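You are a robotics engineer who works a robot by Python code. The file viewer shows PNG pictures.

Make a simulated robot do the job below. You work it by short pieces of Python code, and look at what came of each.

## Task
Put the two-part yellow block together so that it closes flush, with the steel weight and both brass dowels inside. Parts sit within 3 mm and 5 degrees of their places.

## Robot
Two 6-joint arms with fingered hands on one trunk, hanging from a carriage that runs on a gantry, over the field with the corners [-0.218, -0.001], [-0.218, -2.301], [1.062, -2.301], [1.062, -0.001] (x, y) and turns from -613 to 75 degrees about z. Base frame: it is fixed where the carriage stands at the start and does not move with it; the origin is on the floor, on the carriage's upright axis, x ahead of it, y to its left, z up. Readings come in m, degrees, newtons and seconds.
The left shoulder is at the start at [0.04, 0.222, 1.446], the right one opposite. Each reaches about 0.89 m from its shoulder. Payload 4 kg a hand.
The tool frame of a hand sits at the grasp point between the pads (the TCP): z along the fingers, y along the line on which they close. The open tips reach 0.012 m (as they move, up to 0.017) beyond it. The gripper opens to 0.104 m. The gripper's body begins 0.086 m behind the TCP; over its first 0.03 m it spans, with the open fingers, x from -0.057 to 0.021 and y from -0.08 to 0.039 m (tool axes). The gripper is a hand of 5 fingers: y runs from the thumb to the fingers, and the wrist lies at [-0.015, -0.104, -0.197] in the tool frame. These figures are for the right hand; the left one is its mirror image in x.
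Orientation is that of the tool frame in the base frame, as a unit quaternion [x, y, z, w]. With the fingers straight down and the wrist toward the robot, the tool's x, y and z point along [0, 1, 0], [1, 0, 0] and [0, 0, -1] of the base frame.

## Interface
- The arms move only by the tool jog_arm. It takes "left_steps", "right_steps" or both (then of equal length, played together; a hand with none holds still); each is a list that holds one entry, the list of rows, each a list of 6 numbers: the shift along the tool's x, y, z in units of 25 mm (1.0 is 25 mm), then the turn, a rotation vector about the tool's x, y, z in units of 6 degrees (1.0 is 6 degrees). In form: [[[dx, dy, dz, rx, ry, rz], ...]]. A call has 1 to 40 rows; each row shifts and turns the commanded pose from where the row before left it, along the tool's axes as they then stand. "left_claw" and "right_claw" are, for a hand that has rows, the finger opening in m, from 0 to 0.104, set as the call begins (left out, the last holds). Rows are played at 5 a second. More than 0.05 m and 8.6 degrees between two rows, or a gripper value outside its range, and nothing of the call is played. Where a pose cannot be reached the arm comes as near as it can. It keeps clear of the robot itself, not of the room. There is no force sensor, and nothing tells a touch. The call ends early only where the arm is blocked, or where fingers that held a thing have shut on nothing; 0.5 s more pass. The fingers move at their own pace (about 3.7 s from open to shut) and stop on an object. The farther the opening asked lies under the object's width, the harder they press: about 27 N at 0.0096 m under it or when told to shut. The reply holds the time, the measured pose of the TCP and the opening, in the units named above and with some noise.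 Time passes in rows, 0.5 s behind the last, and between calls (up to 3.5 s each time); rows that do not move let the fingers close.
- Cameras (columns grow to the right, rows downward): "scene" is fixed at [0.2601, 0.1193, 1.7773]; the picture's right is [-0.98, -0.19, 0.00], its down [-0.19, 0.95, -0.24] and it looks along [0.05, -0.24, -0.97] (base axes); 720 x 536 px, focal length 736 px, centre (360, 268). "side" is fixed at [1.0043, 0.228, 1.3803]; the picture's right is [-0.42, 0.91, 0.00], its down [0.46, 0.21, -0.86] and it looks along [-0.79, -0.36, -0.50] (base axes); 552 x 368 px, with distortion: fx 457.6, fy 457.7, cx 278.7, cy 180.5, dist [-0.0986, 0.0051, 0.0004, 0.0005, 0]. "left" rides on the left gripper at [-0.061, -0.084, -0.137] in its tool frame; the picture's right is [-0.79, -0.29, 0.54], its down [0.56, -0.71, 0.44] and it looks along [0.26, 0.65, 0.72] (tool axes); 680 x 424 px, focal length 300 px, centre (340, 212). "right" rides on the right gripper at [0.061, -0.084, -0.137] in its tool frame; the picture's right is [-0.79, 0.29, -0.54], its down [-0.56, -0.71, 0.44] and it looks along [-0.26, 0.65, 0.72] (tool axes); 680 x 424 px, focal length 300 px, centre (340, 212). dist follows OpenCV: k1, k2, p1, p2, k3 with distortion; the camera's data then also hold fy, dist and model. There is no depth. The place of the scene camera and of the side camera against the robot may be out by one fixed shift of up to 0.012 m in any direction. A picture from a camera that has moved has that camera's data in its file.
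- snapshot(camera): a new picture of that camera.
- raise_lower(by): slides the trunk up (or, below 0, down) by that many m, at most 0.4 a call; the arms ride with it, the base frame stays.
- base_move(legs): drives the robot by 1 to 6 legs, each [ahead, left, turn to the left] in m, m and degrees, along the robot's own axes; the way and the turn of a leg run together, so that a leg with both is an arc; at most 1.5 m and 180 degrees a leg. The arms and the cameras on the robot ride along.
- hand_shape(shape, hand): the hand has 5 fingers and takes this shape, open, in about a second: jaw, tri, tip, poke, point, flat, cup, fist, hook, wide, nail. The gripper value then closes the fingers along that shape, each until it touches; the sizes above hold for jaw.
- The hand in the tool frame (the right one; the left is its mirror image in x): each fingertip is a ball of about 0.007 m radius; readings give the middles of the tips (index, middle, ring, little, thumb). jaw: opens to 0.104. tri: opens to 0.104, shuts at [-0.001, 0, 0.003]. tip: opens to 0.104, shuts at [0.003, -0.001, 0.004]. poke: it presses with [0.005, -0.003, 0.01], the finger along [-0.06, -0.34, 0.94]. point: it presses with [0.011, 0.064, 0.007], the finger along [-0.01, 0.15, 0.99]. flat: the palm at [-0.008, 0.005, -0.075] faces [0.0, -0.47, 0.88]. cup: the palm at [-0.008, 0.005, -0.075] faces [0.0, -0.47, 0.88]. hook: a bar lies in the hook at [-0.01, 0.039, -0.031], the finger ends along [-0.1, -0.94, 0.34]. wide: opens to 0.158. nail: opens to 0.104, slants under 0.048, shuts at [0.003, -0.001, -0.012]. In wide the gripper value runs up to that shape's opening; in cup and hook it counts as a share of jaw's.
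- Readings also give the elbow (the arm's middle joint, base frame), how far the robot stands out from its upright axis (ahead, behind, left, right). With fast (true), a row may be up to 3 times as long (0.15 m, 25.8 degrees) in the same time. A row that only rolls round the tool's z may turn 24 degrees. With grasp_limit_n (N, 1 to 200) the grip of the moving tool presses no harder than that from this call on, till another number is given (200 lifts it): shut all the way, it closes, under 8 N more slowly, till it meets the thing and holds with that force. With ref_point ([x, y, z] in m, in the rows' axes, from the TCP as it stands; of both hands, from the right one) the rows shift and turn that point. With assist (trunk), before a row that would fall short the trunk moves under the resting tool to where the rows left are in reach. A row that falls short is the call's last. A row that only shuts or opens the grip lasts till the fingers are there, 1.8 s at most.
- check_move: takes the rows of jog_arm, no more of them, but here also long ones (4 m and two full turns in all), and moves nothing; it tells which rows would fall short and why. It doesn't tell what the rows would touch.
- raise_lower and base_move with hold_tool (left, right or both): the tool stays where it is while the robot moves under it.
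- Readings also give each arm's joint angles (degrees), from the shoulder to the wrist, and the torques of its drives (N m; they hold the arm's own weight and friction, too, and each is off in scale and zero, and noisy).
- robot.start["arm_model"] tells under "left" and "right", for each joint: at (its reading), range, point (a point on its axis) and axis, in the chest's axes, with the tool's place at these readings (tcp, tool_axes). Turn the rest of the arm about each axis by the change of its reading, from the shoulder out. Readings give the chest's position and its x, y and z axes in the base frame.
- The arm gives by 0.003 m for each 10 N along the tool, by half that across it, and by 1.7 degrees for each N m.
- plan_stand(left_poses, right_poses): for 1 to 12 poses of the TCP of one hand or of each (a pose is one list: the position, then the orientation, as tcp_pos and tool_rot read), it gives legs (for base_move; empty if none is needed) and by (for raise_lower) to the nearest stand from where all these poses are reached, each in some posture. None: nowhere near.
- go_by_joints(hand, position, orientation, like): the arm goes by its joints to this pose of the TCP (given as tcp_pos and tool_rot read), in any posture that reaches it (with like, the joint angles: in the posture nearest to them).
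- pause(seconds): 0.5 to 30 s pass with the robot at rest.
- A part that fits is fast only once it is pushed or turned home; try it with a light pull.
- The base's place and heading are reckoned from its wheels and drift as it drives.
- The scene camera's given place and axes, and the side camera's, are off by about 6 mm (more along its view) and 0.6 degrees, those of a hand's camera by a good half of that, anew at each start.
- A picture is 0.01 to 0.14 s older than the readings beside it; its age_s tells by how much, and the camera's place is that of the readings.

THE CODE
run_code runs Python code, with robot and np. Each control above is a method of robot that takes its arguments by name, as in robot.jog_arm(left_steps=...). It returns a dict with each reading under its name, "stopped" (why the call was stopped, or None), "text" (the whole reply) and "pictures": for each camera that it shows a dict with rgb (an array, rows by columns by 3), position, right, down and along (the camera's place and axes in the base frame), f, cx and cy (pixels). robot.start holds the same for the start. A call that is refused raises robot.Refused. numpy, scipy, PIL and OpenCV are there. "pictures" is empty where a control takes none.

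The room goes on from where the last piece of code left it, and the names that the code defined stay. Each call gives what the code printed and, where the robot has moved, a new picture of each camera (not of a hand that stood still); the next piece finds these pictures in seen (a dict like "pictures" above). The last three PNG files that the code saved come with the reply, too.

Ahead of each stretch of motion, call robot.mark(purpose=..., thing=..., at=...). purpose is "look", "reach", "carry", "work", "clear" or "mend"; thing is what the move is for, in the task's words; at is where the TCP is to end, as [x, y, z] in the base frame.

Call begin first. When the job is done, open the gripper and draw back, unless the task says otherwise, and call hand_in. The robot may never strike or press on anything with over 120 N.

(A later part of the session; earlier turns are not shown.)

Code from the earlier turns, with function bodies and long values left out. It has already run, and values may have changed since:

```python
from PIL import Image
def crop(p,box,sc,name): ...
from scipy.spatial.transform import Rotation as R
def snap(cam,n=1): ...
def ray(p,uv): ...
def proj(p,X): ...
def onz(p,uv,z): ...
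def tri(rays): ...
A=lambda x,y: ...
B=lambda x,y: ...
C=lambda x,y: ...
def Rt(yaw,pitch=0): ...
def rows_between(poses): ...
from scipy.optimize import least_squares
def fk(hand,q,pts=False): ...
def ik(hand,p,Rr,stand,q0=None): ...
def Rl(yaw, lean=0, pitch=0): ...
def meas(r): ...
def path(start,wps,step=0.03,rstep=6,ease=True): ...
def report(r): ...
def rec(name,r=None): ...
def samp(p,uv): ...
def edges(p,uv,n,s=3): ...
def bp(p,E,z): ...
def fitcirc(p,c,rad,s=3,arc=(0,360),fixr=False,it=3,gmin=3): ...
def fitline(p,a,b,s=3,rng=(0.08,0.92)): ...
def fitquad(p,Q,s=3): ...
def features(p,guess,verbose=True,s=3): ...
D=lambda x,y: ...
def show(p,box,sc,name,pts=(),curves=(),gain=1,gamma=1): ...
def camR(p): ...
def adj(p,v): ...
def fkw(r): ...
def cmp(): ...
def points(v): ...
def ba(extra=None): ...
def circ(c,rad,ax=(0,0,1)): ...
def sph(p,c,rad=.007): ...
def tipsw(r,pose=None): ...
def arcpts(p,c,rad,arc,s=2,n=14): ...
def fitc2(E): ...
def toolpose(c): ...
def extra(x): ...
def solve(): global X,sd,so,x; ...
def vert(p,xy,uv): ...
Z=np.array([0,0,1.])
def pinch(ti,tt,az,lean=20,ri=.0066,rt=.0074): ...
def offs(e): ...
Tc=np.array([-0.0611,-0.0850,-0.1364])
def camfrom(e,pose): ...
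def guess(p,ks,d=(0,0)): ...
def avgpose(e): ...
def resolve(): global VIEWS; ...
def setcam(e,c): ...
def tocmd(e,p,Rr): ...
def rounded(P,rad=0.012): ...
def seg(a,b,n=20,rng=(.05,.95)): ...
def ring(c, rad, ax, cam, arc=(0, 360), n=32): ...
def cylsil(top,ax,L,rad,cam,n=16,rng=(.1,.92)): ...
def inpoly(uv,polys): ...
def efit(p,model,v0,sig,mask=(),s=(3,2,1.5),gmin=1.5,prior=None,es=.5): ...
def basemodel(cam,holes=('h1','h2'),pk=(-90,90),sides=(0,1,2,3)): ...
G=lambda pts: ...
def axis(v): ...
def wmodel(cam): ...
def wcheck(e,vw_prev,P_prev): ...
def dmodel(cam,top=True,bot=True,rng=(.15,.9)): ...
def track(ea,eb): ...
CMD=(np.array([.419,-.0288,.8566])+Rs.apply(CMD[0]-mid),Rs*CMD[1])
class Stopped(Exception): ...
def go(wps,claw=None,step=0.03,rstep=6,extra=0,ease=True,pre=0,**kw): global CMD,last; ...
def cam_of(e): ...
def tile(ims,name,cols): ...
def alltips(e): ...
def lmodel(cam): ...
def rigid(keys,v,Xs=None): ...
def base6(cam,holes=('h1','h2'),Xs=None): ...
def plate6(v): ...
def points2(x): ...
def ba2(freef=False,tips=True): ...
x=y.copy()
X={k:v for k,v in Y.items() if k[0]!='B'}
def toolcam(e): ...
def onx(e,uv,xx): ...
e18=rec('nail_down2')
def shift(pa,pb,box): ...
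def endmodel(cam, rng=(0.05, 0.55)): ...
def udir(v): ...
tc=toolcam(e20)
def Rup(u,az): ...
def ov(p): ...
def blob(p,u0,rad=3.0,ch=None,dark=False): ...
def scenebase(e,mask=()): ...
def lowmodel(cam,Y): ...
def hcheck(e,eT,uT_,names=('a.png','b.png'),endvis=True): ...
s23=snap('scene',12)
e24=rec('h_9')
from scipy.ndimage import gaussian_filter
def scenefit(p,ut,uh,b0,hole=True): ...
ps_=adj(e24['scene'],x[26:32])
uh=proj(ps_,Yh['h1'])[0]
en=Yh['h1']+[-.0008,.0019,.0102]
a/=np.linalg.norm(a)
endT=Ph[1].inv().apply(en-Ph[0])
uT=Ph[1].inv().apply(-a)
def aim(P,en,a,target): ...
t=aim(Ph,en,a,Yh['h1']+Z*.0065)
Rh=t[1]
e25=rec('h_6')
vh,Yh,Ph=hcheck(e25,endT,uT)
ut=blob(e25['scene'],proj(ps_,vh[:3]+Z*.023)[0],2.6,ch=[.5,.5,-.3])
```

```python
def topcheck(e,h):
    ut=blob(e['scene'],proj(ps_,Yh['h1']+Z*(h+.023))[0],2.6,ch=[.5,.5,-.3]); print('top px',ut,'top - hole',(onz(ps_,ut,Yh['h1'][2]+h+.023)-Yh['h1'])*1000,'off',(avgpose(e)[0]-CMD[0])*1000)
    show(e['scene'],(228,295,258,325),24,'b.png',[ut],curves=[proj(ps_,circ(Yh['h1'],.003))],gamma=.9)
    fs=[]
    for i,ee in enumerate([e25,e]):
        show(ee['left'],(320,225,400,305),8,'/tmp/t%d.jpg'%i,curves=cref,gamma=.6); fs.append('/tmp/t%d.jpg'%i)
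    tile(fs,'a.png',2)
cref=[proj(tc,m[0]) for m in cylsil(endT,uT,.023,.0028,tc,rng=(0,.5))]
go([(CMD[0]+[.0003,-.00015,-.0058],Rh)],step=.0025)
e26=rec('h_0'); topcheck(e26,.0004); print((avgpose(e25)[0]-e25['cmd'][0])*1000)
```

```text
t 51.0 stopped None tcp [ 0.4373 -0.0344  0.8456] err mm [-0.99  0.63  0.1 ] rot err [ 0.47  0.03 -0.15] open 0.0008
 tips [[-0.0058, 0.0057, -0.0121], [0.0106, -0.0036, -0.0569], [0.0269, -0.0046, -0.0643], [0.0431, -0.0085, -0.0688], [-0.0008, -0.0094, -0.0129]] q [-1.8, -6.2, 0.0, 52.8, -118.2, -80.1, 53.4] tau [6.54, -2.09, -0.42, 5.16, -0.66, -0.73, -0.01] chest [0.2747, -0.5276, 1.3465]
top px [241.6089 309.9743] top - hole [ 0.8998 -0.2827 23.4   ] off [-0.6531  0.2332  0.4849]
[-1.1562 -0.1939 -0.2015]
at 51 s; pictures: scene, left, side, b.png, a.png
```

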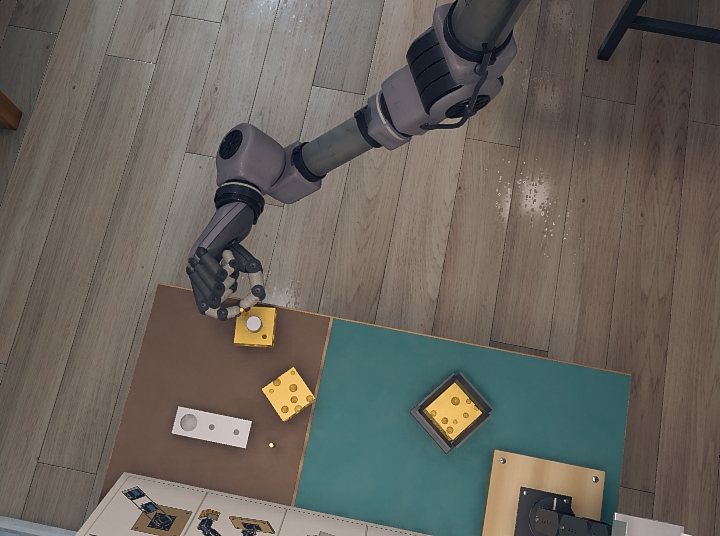

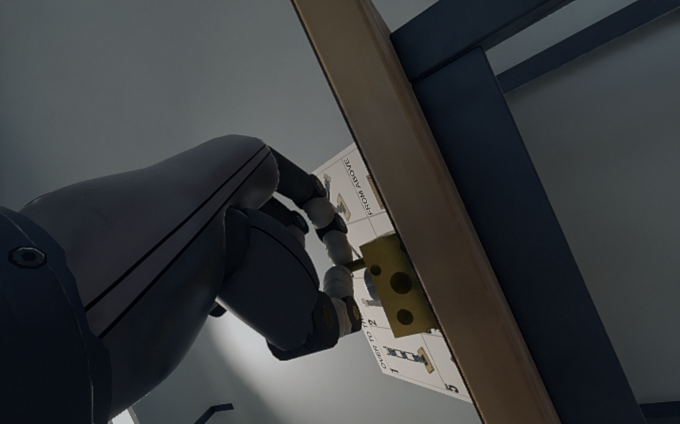

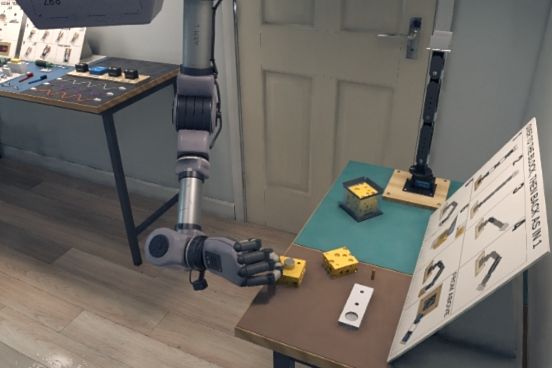

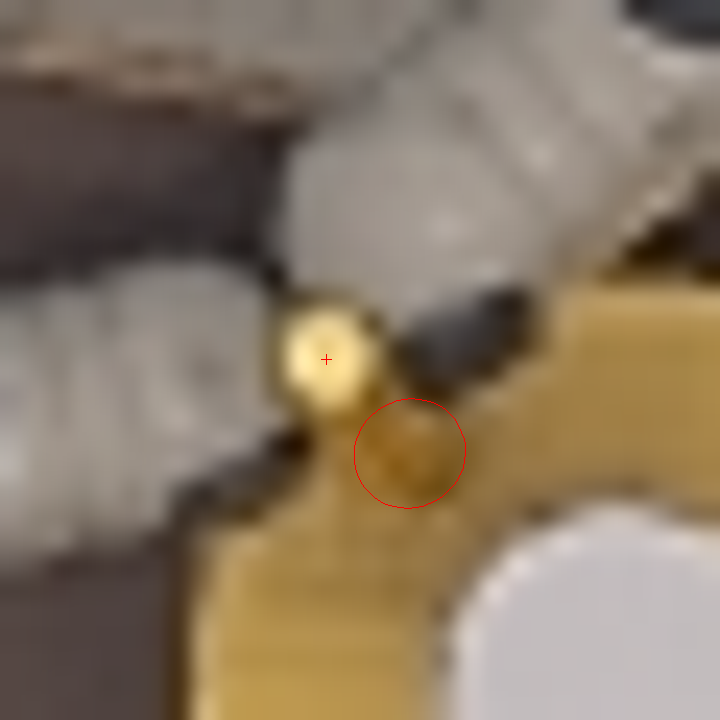

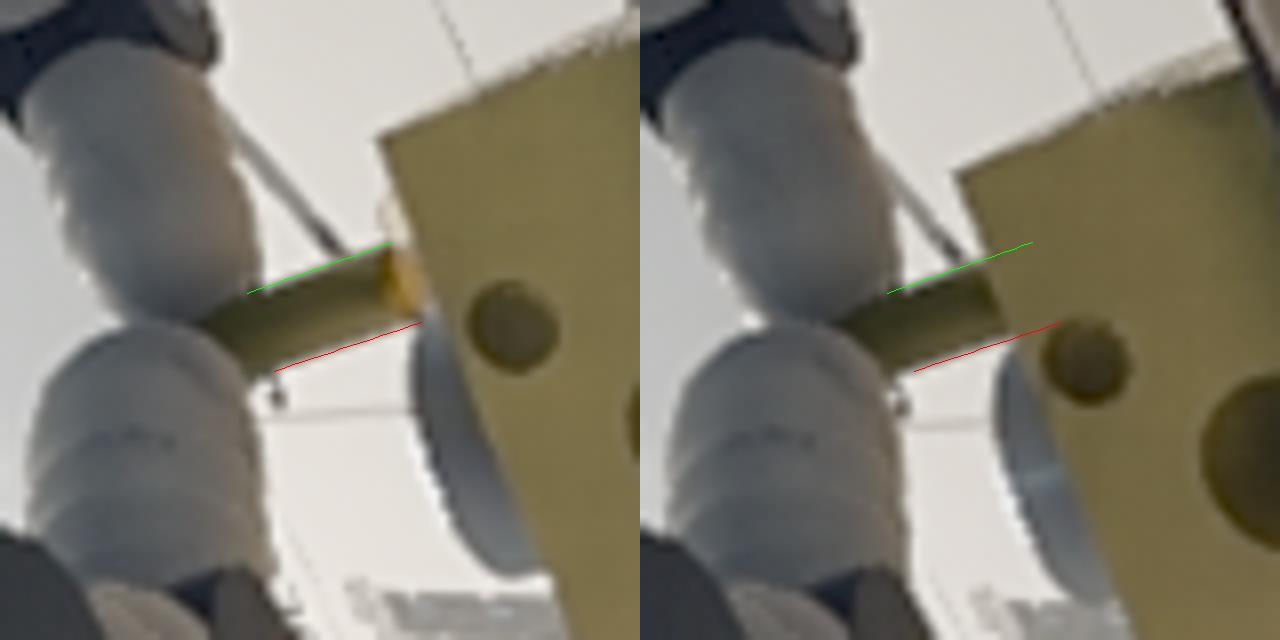

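```python
def lowpose(e):
    P=avgpose(e); pl=cam_of(e)
    vo,so_,E,r_,cb=efit(pl,lowmodel(pl,Yh),[0,0.0004,-.0005],[.001,.0005,.001],s=(2.5,1.5,1.2),gmin=8)
    P=(P[0]-vo,P[1]); en=P[0]+P[1].apply(endT); print(e['name'],'vo',vo*1000,'end - hole',(en-Yh['h1'])*1000,'top',(en-P[1].apply(uT)*.023-Yh['h1'])*1000); return en
for e in(e24,e25,e26): lowpose(e)
```

```text
h_9 vo [-0.3529  0.4362 -0.4499] end - hole [-0.7486  1.7934 10.1459] top [-0.3983 -0.1082 33.0645]
h_6 vo [-0.7269  0.4919 -0.5387] end - hole [-0.1102 -0.4236  5.6183] top [-0.1094 -0.559  28.6179]
h_0 vo [-0.651   0.6673 -0.7966] end - hole [ 0.5622 -0.3149  0.7505] top [ 0.613  -0.463  23.7499]
at 51 s; pictures: none, as the robot has not moved
```

```python
p=CMD[0]+[-.00065,.0003,0]
go([(p,Rh),(p-Z*.0032,Rh)],step=.0008,ease=False)
e27=rec('h_-2'); topcheck(e27,-.0024); lowpose(e27); print(scenebase(e27,[[(225,295),(254,295),(254,313),(238,321),(225,321)]])[0]*1000)
```

```text
t 52.3 stopped None tcp [ 0.4389 -0.0337  0.8423] err mm [ 1.26  1.03 -0.  ] rot err [ 0.26 -0.24 -0.11] open 0.0008
 tips [[-0.0058, 0.0057, -0.0121], [0.0106, -0.0036, -0.0569], [0.0269, -0.0046, -0.0643], [0.0431, -0.0085, -0.0688], [0.0003, -0.0102, -0.0131]] q [-1.4, -6.0, 0.0, 51.7, -118.2, -80.5, 54.2] tau [7.07, -1.55, -0.2, 4.55, -0.58, -0.73, 0.02] chest [0.2747, -0.5276, 1.3465]
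top px [242.4266 310.8422] top - hole [ 0.1858  0.1434 20.6   ] off [0.469  0.8543 0.8378]
h_-2 vo [ 0.3953  1.0245 -0.3526] end - hole [ 0.0423  0.239  -2.5277] top [ 0.038   0.1037 20.4719]
[ -0.0079   0.0972  -0.2432 999.0037   3.0342]
at 52 s; pictures: scene, left, side, b.png, a.png
```

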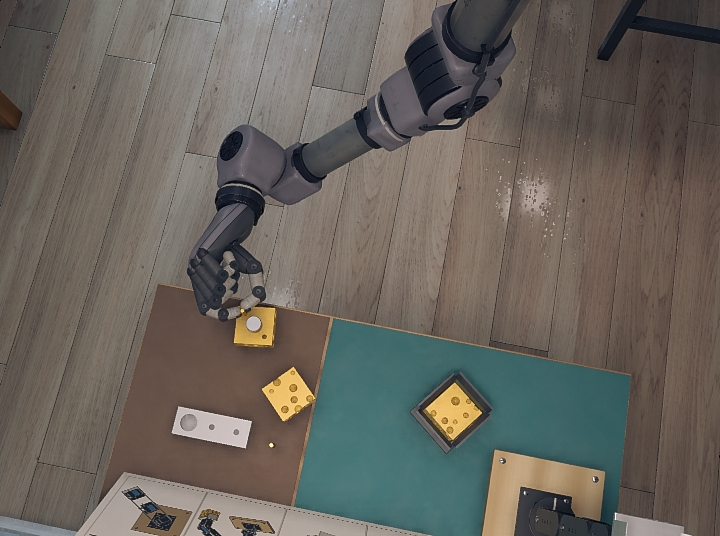

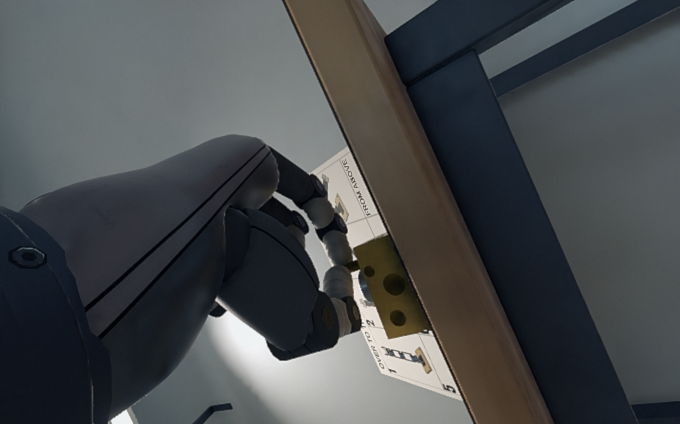

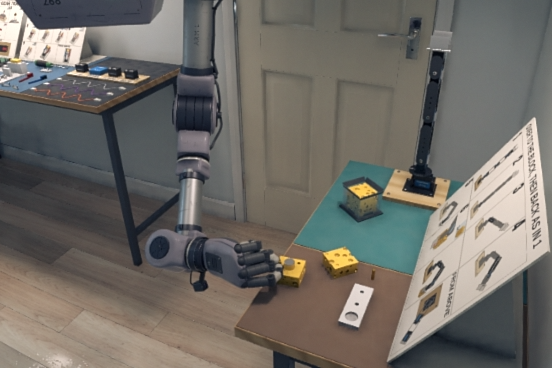

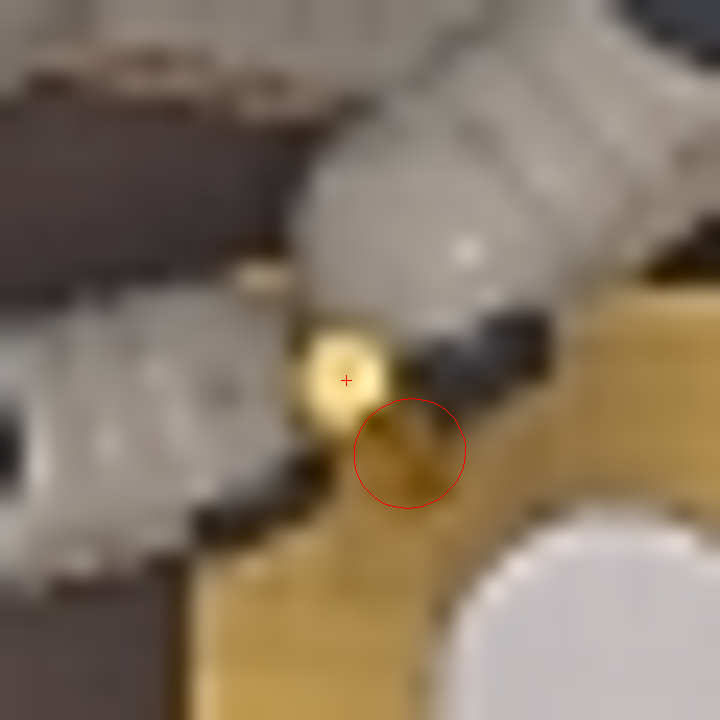

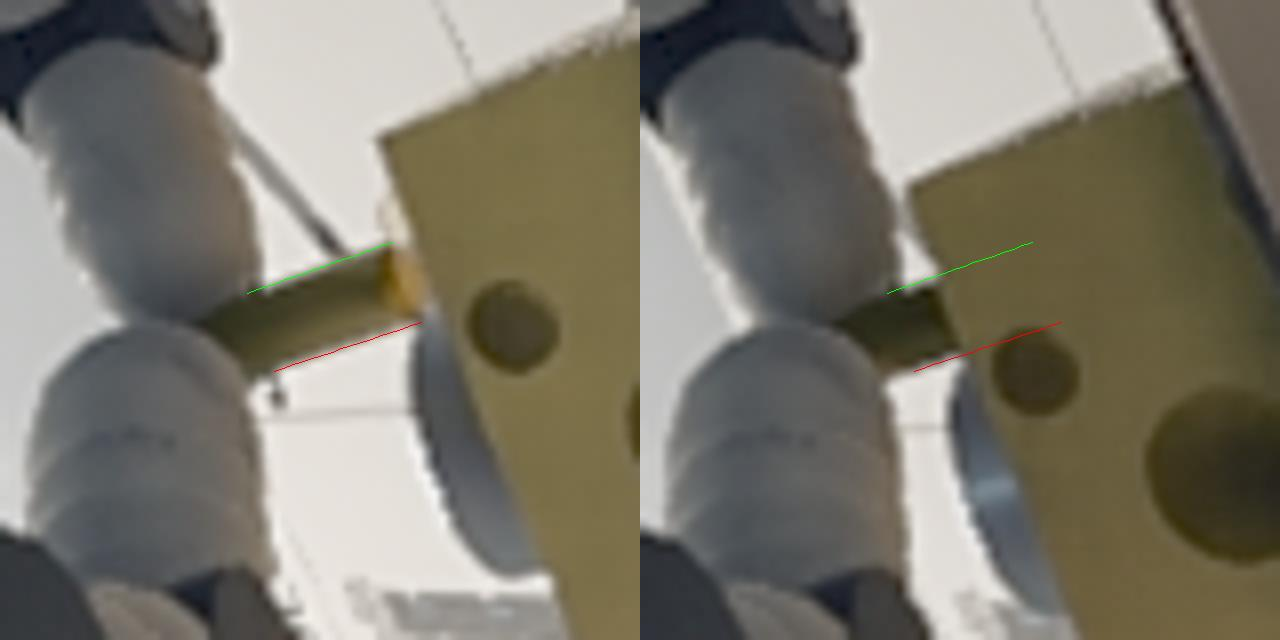

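```python
for nm,b in[('index',(322,232,348,262)),('thumb',(325,268,350,305))]: print(nm,shift(e26['left'],e27['left'],b))
go([(CMD[0]+[0,-.0001,-.0036],Rh)],step=.001,ease=False)
e28=rec('h_-6'); topcheck(e28,-.006); lowpose(e28); print(scenebase(e28,[[(225,295),(254,295),(254,313),(238,321),(225,321)]])[0]*1000)
for nm,b in[('index',(322,232,348,262)),('thumb',(325,268,350,305))]: print(nm,shift(e26['left'],e28['left'],b))
```

```text
index (array([ 0.06, -0.11]), 0.992)
thumb (array([-0.1,  0.1]), 0.994)
t 53.3 stopped None tcp [ 0.4381 -0.0352  0.8383] err mm [ 0.46 -0.37 -0.4 ] rot err [ 0.35 -0.21  0.01] open 0.0008
 tips [[-0.0058, 0.0057, -0.0121], [0.0106, -0.0036, -0.0569], [0.0269, -0.0046, -0.0643], [0.0431, -0.0085, -0.0688], [0.0003, -0.0102, -0.0131]] q [-1.0, -6.0, 0.0, 50.3, -118.2, -80.9, 55.0] tau [7.0, -1.83, -0.31, 4.64, -0.66, -0.79, 0.0] chest [0.2747, -0.5276, 1.3465]
top px [243.0571 311.5576] top - hole [-0.0972  0.2968 17.    ] off [ 0.1894 -0.3006  0.5091]
h_-6 vo [ 0.2176  0.2972 -0.2306] end - hole [-0.0677 -0.275  -6.5841] top [-0.0541 -0.4199 16.4155]
[  0.0138   0.1496   0.6678 998.8461   3.0286]
index (array([ 0.07, -0.16]), 0.98)
thumb (array([-0.09,  0.18]), 0.972)
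at 53 s; pictures: scene, left, side, b.png, a.png
```

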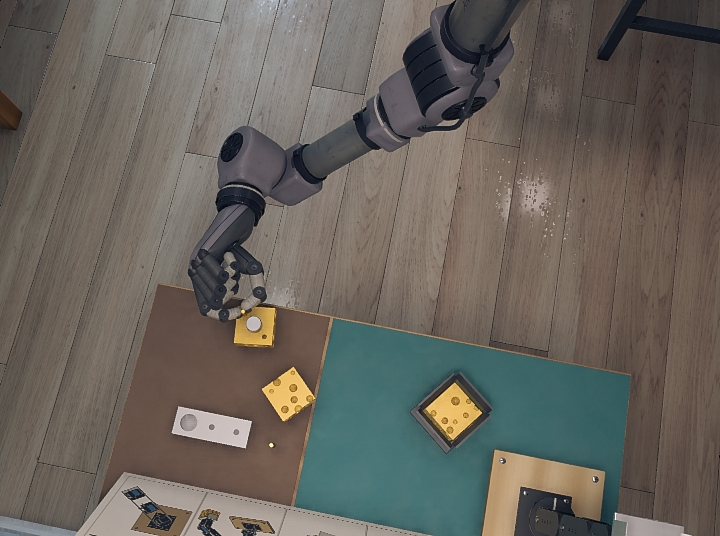

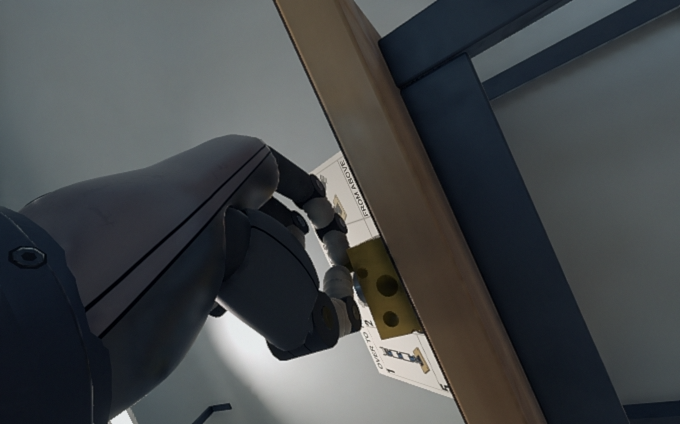

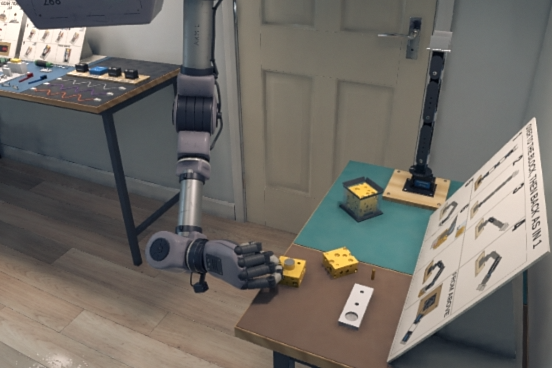

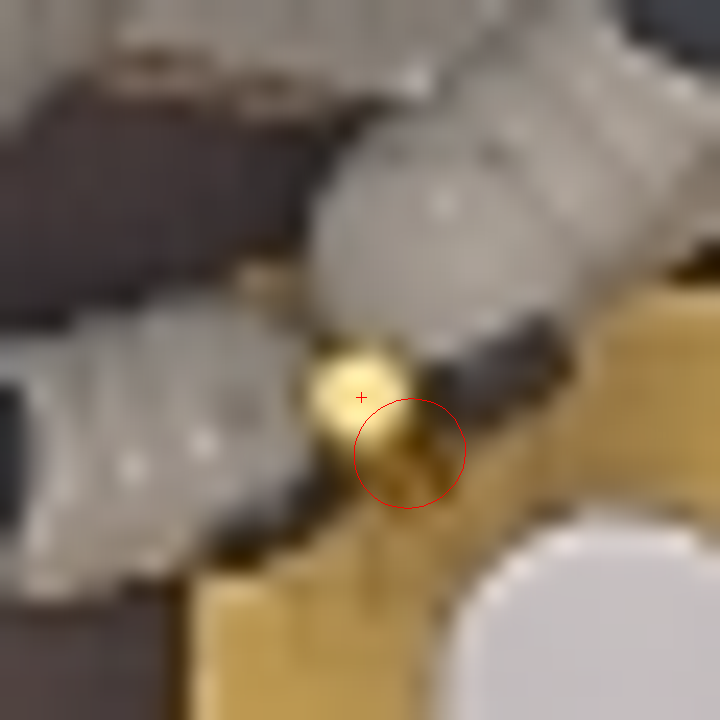

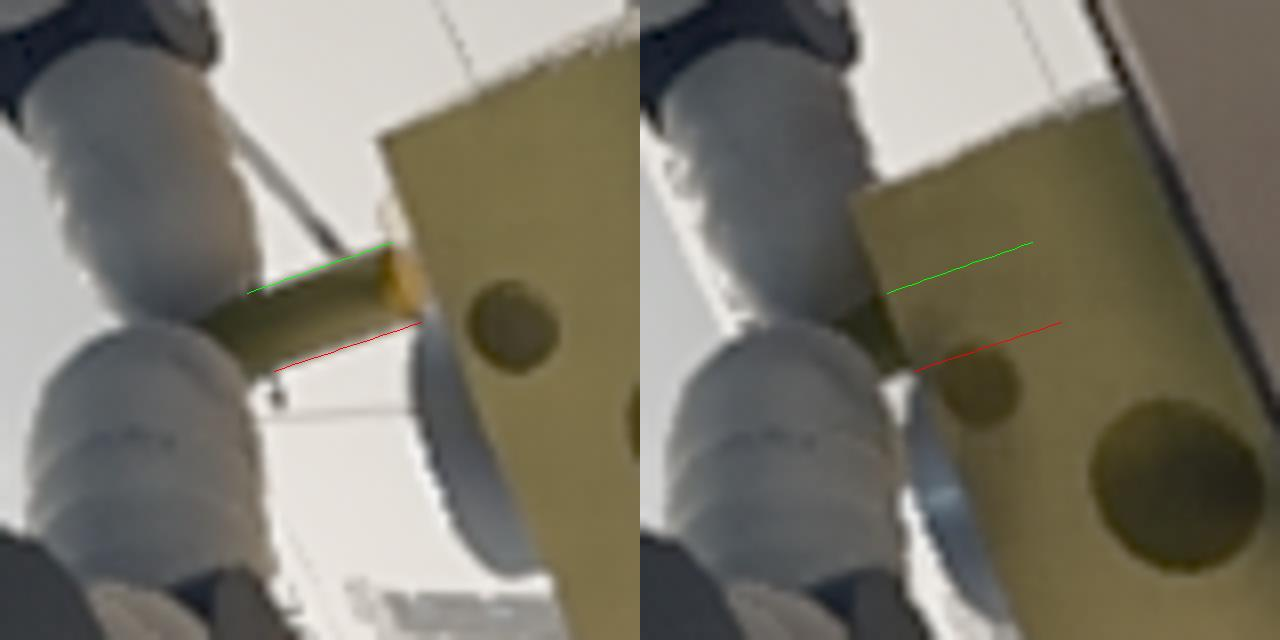

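```python
robot.mark(purpose='clear',thing='first brass dowel',at=[float(v) for v in CMD[0]+Z*.03])
try: go([],claw=0.014,extra=1)
except Stopped as s: print(s)
e29=rec('d1_released'); topcheck(e29,-.0115)
```

```text
t 54.6 stopped None tcp [ 0.4382 -0.0352  0.8383] err mm [ 0.56 -0.37 -0.4 ] rot err [ 0.35 -0.21  0.01] open 0.015
 tips [[-0.0067, 0.0144, -0.0124], [0.0104, -0.0038, -0.0482], [0.0255, -0.0075, -0.0558], [0.0417, -0.0097, -0.0617], [0.0005, -0.0156, -0.0128]] q [-1.0, -6.0, 0.0, 50.3, -118.2, -80.9, 55.0] tau [6.86, -1.92, -0.18, 4.79, -0.61, -0.68, -0.03] chest [0.2747, -0.5276, 1.3465]
top px [243.4456 312.2087] top - hole [ 0.3109  0.1231 11.5   ] off [ 0.2525 -0.2878  0.4847]
at 55 s; pictures: scene, left, side, b.png, a.png
```

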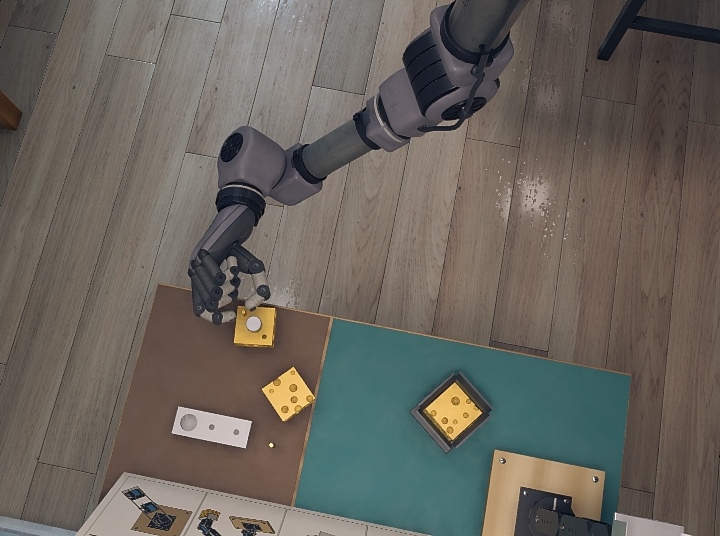

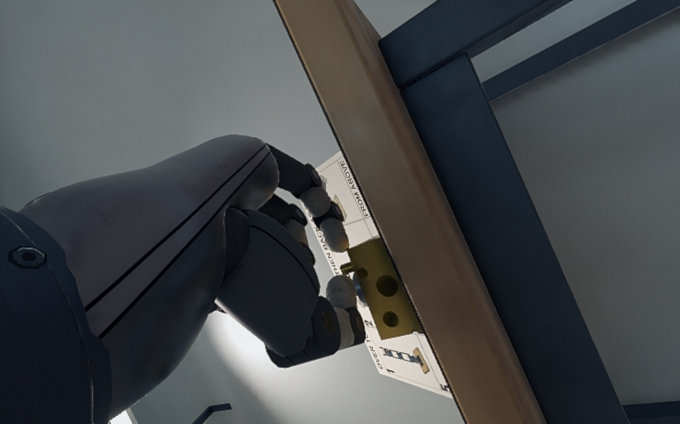

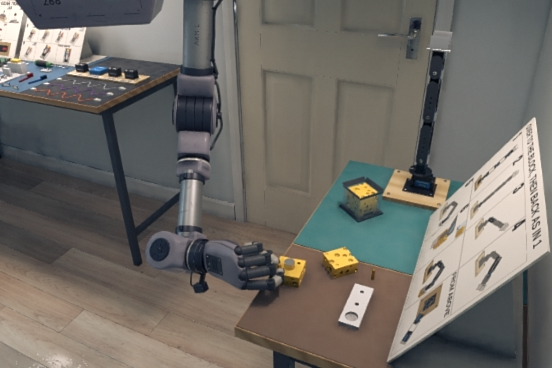

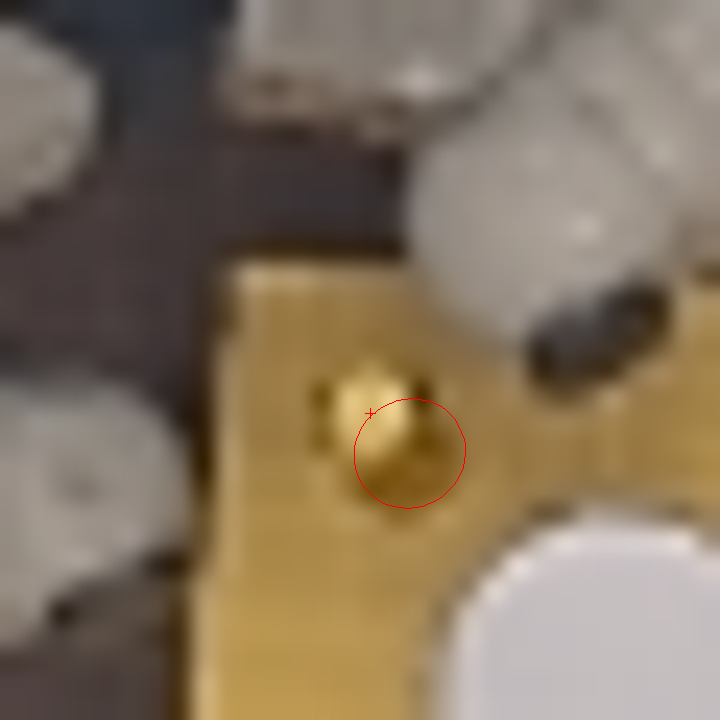

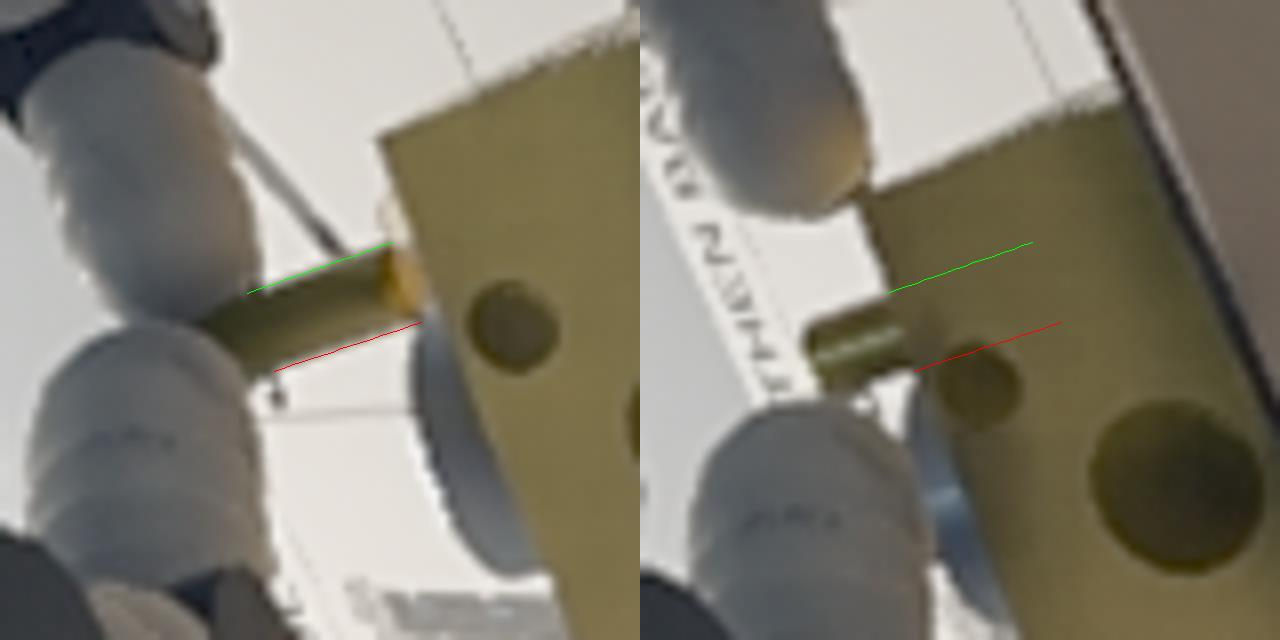

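```python
pl=cam_of(e29); vo,*_=efit(pl,lowmodel(pl,Yh),[0,0.0004,-.0005],[.001,.0005,.001],s=(2.5,1.5,1.2),gmin=8)
v,_,E,r_,c=efit(pl,lambda v:[ring(Yh['h1']+vo+Z*v[0],.0026,Z,pl,(-55,55),8)],[.012],[.003]); print('dowel 1 top over face',v)
Rd,cd=pinch([-.0062,.0082,.0041],[0,-.0090,.0027],50,ri=.0060,rt=.0078); cd=cd+[.0005,0,0]; print(cd)
d2=X['d2'].copy(); gd=d2-Z*.005-Rd.apply(cd)
st=(0.2747,-0.5276,29,1.3465)
for n,p,Rr in[('d2',gd,Rd),('h2',X['h2']+Z*.016,Rd),('lid',X['t'],Rl(46.6,0)),('p7',X['pk']+Z*.02,Rl(7.3,0)),('p97',X['pk']+Z*.02,Rl(97.3,0))]: print(n,*ik('left',p,Rr,st,[-10,10,0,100,-30,-60,30]))
p0=CMD[0]; mid=np.array([.385,.065,.885]); fr=lambda t:Rh*R.from_rotvec((Rh.inv()*Rd).as_rotvec()*t)
wps=[(p0+Z*.022,Rh),(p0+[-.004,.004,.04],fr(.15)),(p0+[-.025,.035,.05],fr(.65)),(mid,Rd)]
ps=path(CMD,wps,.02,7)
for p_,R_ in ps[::2]: print((p_+R_.apply(Tc)).round(3),end=' ')
ck=robot.check_move(left_steps=[rows_between(ps)])['text']; print(ck)
robot.mark(purpose='reach',thing='second brass dowel',at=[float(v) for v in gd])
if ck.startswith('every'):
    try: go(wps,claw=0.04,step=.02,rstep=7)
    except Stopped as s:
        print(s)
        if 'held thing' in str(s): go(wps[1:] if CMD[0][2]<p0[2]+.035 else wps[2:],step=.02,rstep=7)
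e30=rec('mid2')
```

```text
dowel 1 top over face [0.0116]
[-0.0029  0.0004  0.0035]
d2 [-11.6352  20.8298   0.      92.3312 -28.5046 -59.1635  53.0455] 1.7205134380608124e-11 43.829779220174416
h2 [-15.531   -1.4138   0.     103.5611 -47.1962 -63.3613  45.8524] 1.3288103523521976e-12 21.586244239171755
lid [-26.7577  36.3563   0.     108.2645   9.6516 -47.2142  39.6118] 1.5878517768494693e-09 35.73545884512663
p7 [-21.5731  34.0935   0.     116.2652  36.872  -53.9832  -9.0758] 9.00221184741279e-15 27.734782631330816
p97 [ -9.1636  -0.7614   0.     105.6927 -35.0442 -82.3969  68.4292] 3.619358208992853e-11 22.238565727623403
[ 0.473 -0.182  0.758] [ 0.473 -0.182  0.778] [ 0.481 -0.185  0.816] [ 0.486 -0.18   0.852] [ 0.485 -0.168  0.89 ] [ 0.476 -0.149  0.927] [ 0.459 -0.111  0.954] [ 0.443 -0.081  0.973] every row is in reach
left fingertips at the last pose, as now bent (base frame): [[0.399, 0.073, 0.897], [0.385, 0.052, 0.932], [0.371, 0.052, 0.944], [0.357, 0.053, 0.954], [0.382, 0.048, 0.894]]
t 58.0 stopped None tcp [0.384  0.0647 0.8845] err mm [-1.  -0.3 -0.5] rot err [0.11 0.   0.1 ] open 0.0394
 tips [[-0.0079, 0.0262, -0.0119], [0.01, -0.0041, -0.0466], [0.0255, -0.0075, -0.0558], [0.0417, -0.0097, -0.0617], [0.0001, -0.0274, -0.0132]] q [-13.4, 16.2, 0.0, 108.0, -30.0, -71.3, 45.2] tau [5.33, 4.88, -0.39, 6.51, -1.5, 0.26, -0.01] chest [0.2748, -0.5277, 1.3465]
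at 58 s; pictures: scene, left, side
```

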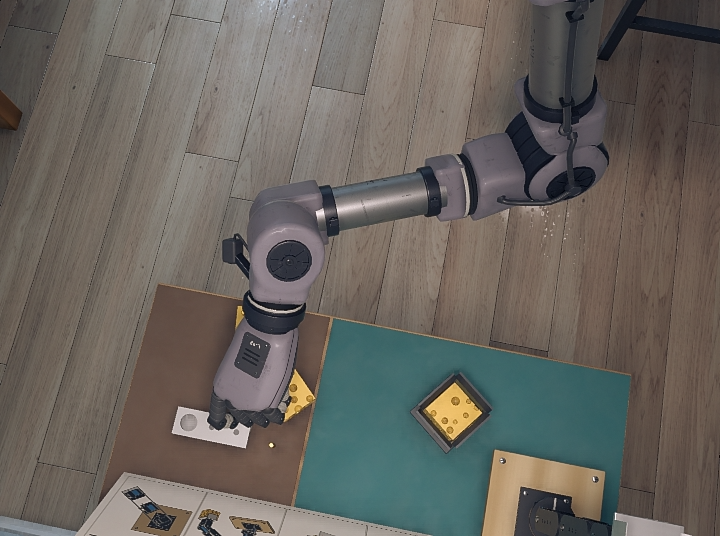

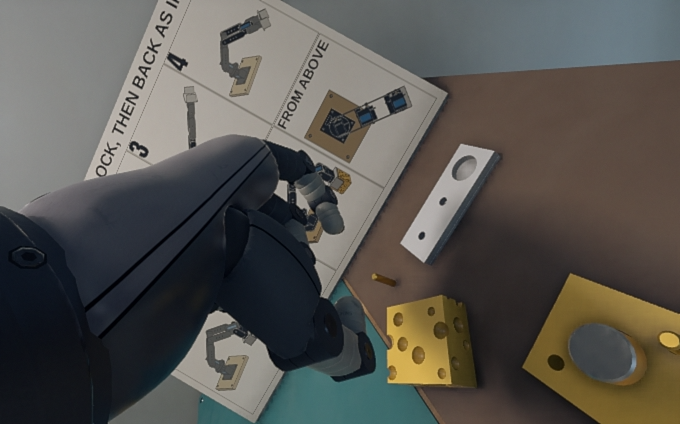

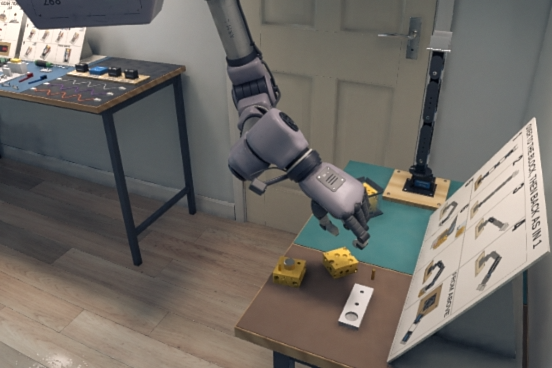

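```python
last=robot.hand_shape(shape='tip',hand='left')
e31=rec('tip_open2')
pl=cam_of(e30); v,_,E,r_,c=efit(pl,dmodel(pl),np.r_[d2,0,0,.00285,.0228],[.002,.002,.0002,1e-4,1e-4,.0002,.0005]); print(v)
OFF=avgpose(e30)[0]-CMD[0]; print(OFF); gd=v[:3]-Z*.005-Rd.apply(cd)
go([(gd-OFF+Z*.04,Rd),(gd-OFF+Z*.019,Rd)],claw=0.0125,step=.0062)
e32=rec('over_d2'); pl=cam_of(e32); P=avgpose(e32)
v32,_,E,r_,c=efit(pl,dmodel(pl),v,[.002,.002,.0002,1e-4,1e-4,.0002,.0005]); print(v32,'pinch',P[0]+P[1].apply(cd),'off',P[0]-CMD[0])
show(pl,(325,230,415,320),11,'a.png',E,c+[sph(pl,t) for t in tipsw(last,P)],gamma=.6)
fs=[]
for i,(e,j) in enumerate([(e31,4),(e31,0),(e30,4),(e32,4)]):
    p=adj(e['side'],x[32:38]); tp=alltips(e); u=proj(p,tp[j])[0].astype(int)
    show(p,(u[0]-18,u[1]-14,u[0]+22,u[1]+26),14,'/tmp/t%d.jpg'%i,curves=[sph(p,tp[4],.008),sph(p,tp[0],.0068),proj(p,circ(v32[:3],.0028)),proj(p,circ(v32[:3]-Z*.023,.0028))],gamma=.8); fs.append('/tmp/t%d.jpg'%i)
tile(fs,'b.png',2)
```

```text
[0.3708 0.1123 0.8242 0.     0.     0.0028 0.0229]
[-0.001   0.0001 -0.0001]
t 62.6 stopped None tcp [0.3706 0.1125 0.8426] err mm [0.89 0.75 0.33] rot err [ 0.22  0.01 -0.05] open 0.0141
 tips [[-0.0072, 0.0126, 0.0042], [0.01, -0.0041, -0.0466], [0.0261, -0.0071, -0.0555], [0.0417, -0.0097, -0.0617], [-0.0001, -0.0132, 0.0028]] q [-12.3, 22.1, 0.0, 96.2, -26.8, -62.3, 51.6] tau [5.94, 6.07, -0.31, 5.98, -1.52, 0.33, -0.08] chest [0.2746, -0.5276, 1.3465]
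[0.3721 0.1127 0.8242 0.     0.     0.0028 0.0231] pinch [0.3717 0.1126 0.8384] off [-0.0001  0.0004  0.0001]
at 63 s; pictures: scene, left, side, a.png, b.png
```

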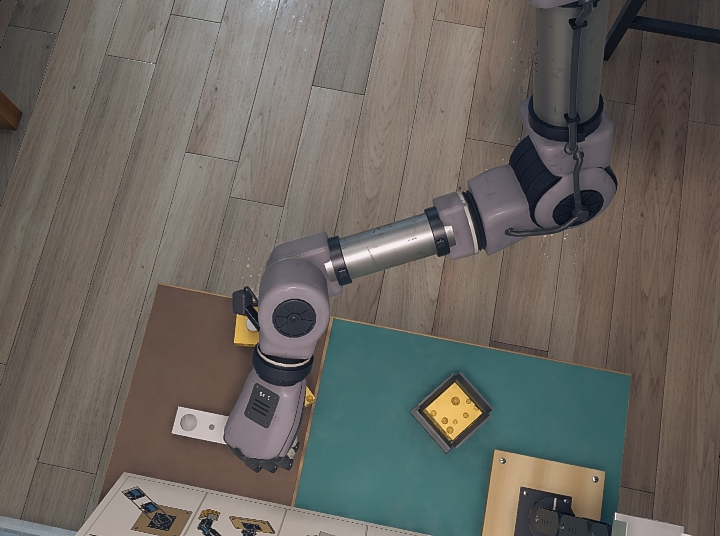

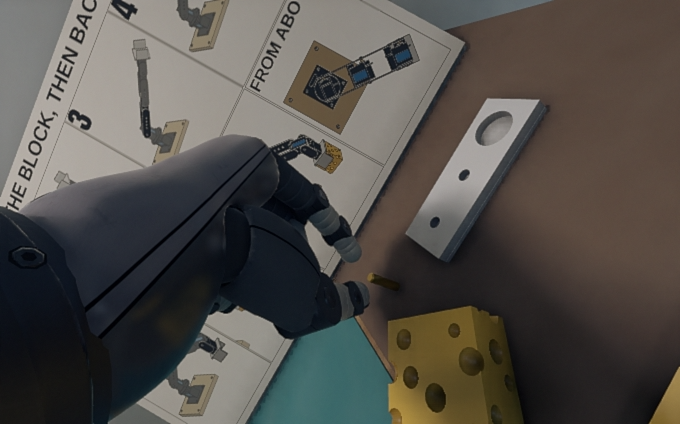

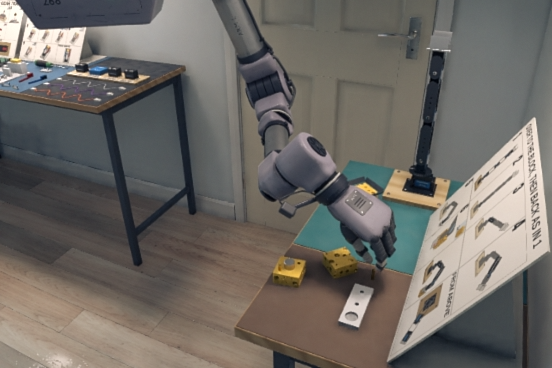

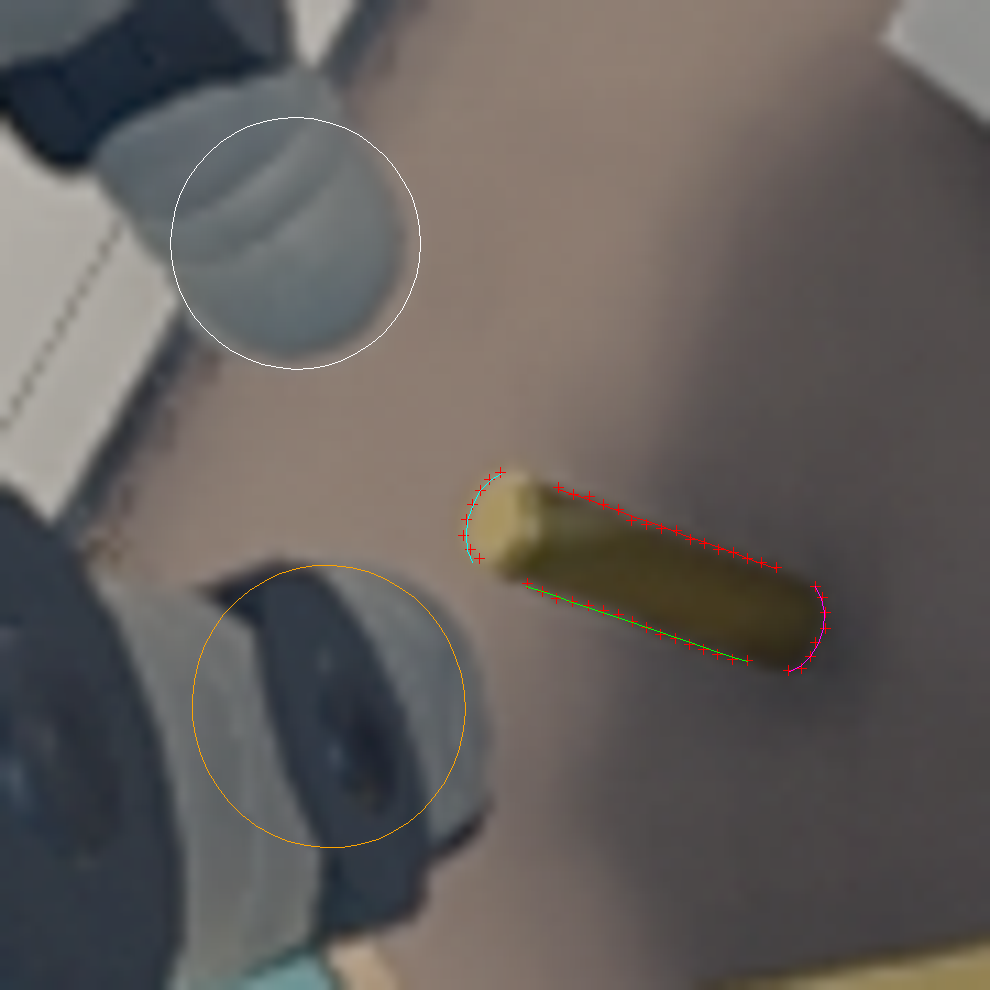

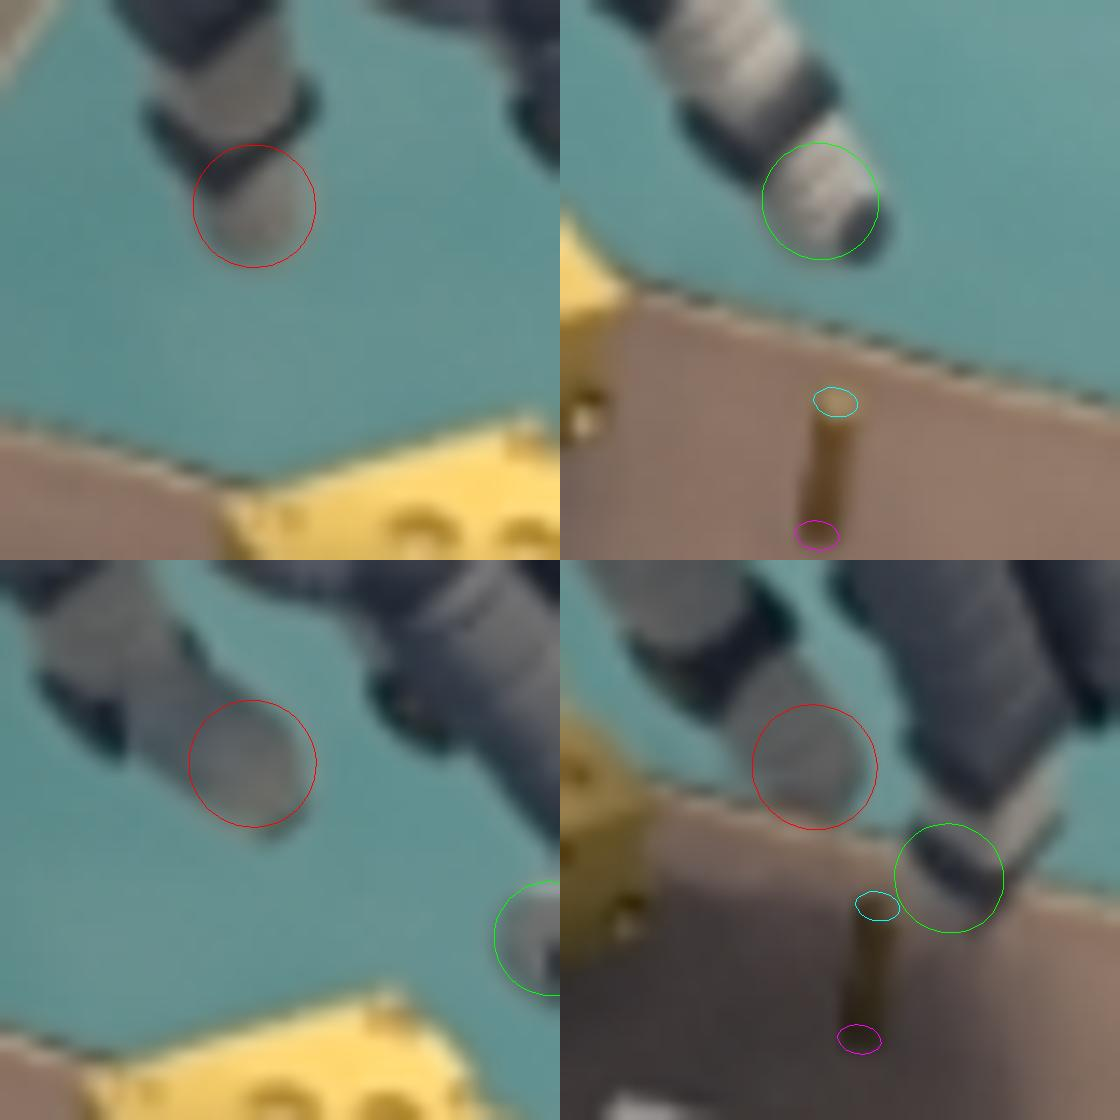

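```python
go([(CMD[0]+(v32[:3]-Z*.0052)-(P[0]+P[1].apply(cd)),Rd)],step=.006)
def dcheck(e):
    pl=cam_of(e); P=avgpose(e)
    vp,_,E,r_,c0=efit(pl,plate6,[0]*6,[.002]*3+[.002]*3,s=(2,1.5,1.2)); print('plate',vp*1000)
    v,_,E,r_,c=efit(pl,dmodel(pl),v32,[.002,.002,.0002,1e-4,1e-4,.0001,.0003],s=(2,1.5,1.2)); print(v,'pinch',P[0]+P[1].apply(cd),'off',P[0]-CMD[0])
    o=P[1].inv().apply(v[:3]-P[0]); dv=P[1].inv().apply(-Z); t=(cd-o)@dv; print('dowel in tool',o+dv*t,'below top',t)
    show(pl,(325,230,415,320),11,'a.png',E,c+[sph(pl,t,r_) for t,r_ in zip(tipsw(e['r'],P),(.0066,.008))],gamma=.6)
    p=adj(e['side'],x[32:38]); tp=alltips(e); u=proj(p,tp[4])[0].astype(int)
    show(p,(u[0]-14,u[1]-14,u[0]+22,u[1]+22),15,'/tmp/t0.jpg',curves=[sph(p,tp[4],.008),sph(p,tp[0],.0068),proj(p,circ(v[:3],.0028)),proj(p,circ(v[:3]-Z*.023,.0028))],gamma=.7)
    show(p,(u[0]-14,u[1]-14,u[0]+22,u[1]+22),15,'/tmp/t1.jpg',gamma=.7); tile(['/tmp/t0.jpg','/tmp/t1.jpg'],'b.png',2)
    return v,P,c
e33=rec('at_d2'); v33,P33,c33=dcheck(e33)
```

```text
t 63.8 stopped None tcp [0.3704 0.1126 0.8217] err mm [ 0.28  0.73 -1.19] rot err [ 0.22  0.01 -0.05] open 0.0141
 tips [[-0.0072, 0.0126, 0.0042], [0.01, -0.0041, -0.0466], [0.0261, -0.0071, -0.0555], [0.0417, -0.0097, -0.0617], [-0.0001, -0.0132, 0.0028]] q [-11.5, 20.7, 0.0, 92.1, -28.9, -59.1, 53.1] tau [5.55, 5.92, -0.09, 5.83, -1.49, 0.29, 0.01] chest [0.2748, -0.5277, 1.3465]
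plate [-0.0656  0.516   0.1319 -1.5086 -0.4406 -0.0251]
[0.3711 0.1135 0.8242 0.     0.     0.0029 0.0232] pinch [0.372  0.113  0.8187] off [-0.0001  0.0006 -0.0002]
dowel in tool [-0.0019  0.0006  0.0038] below top 0.005543163587232964
at 64 s; pictures: scene, left, side, a.png, b.png
```

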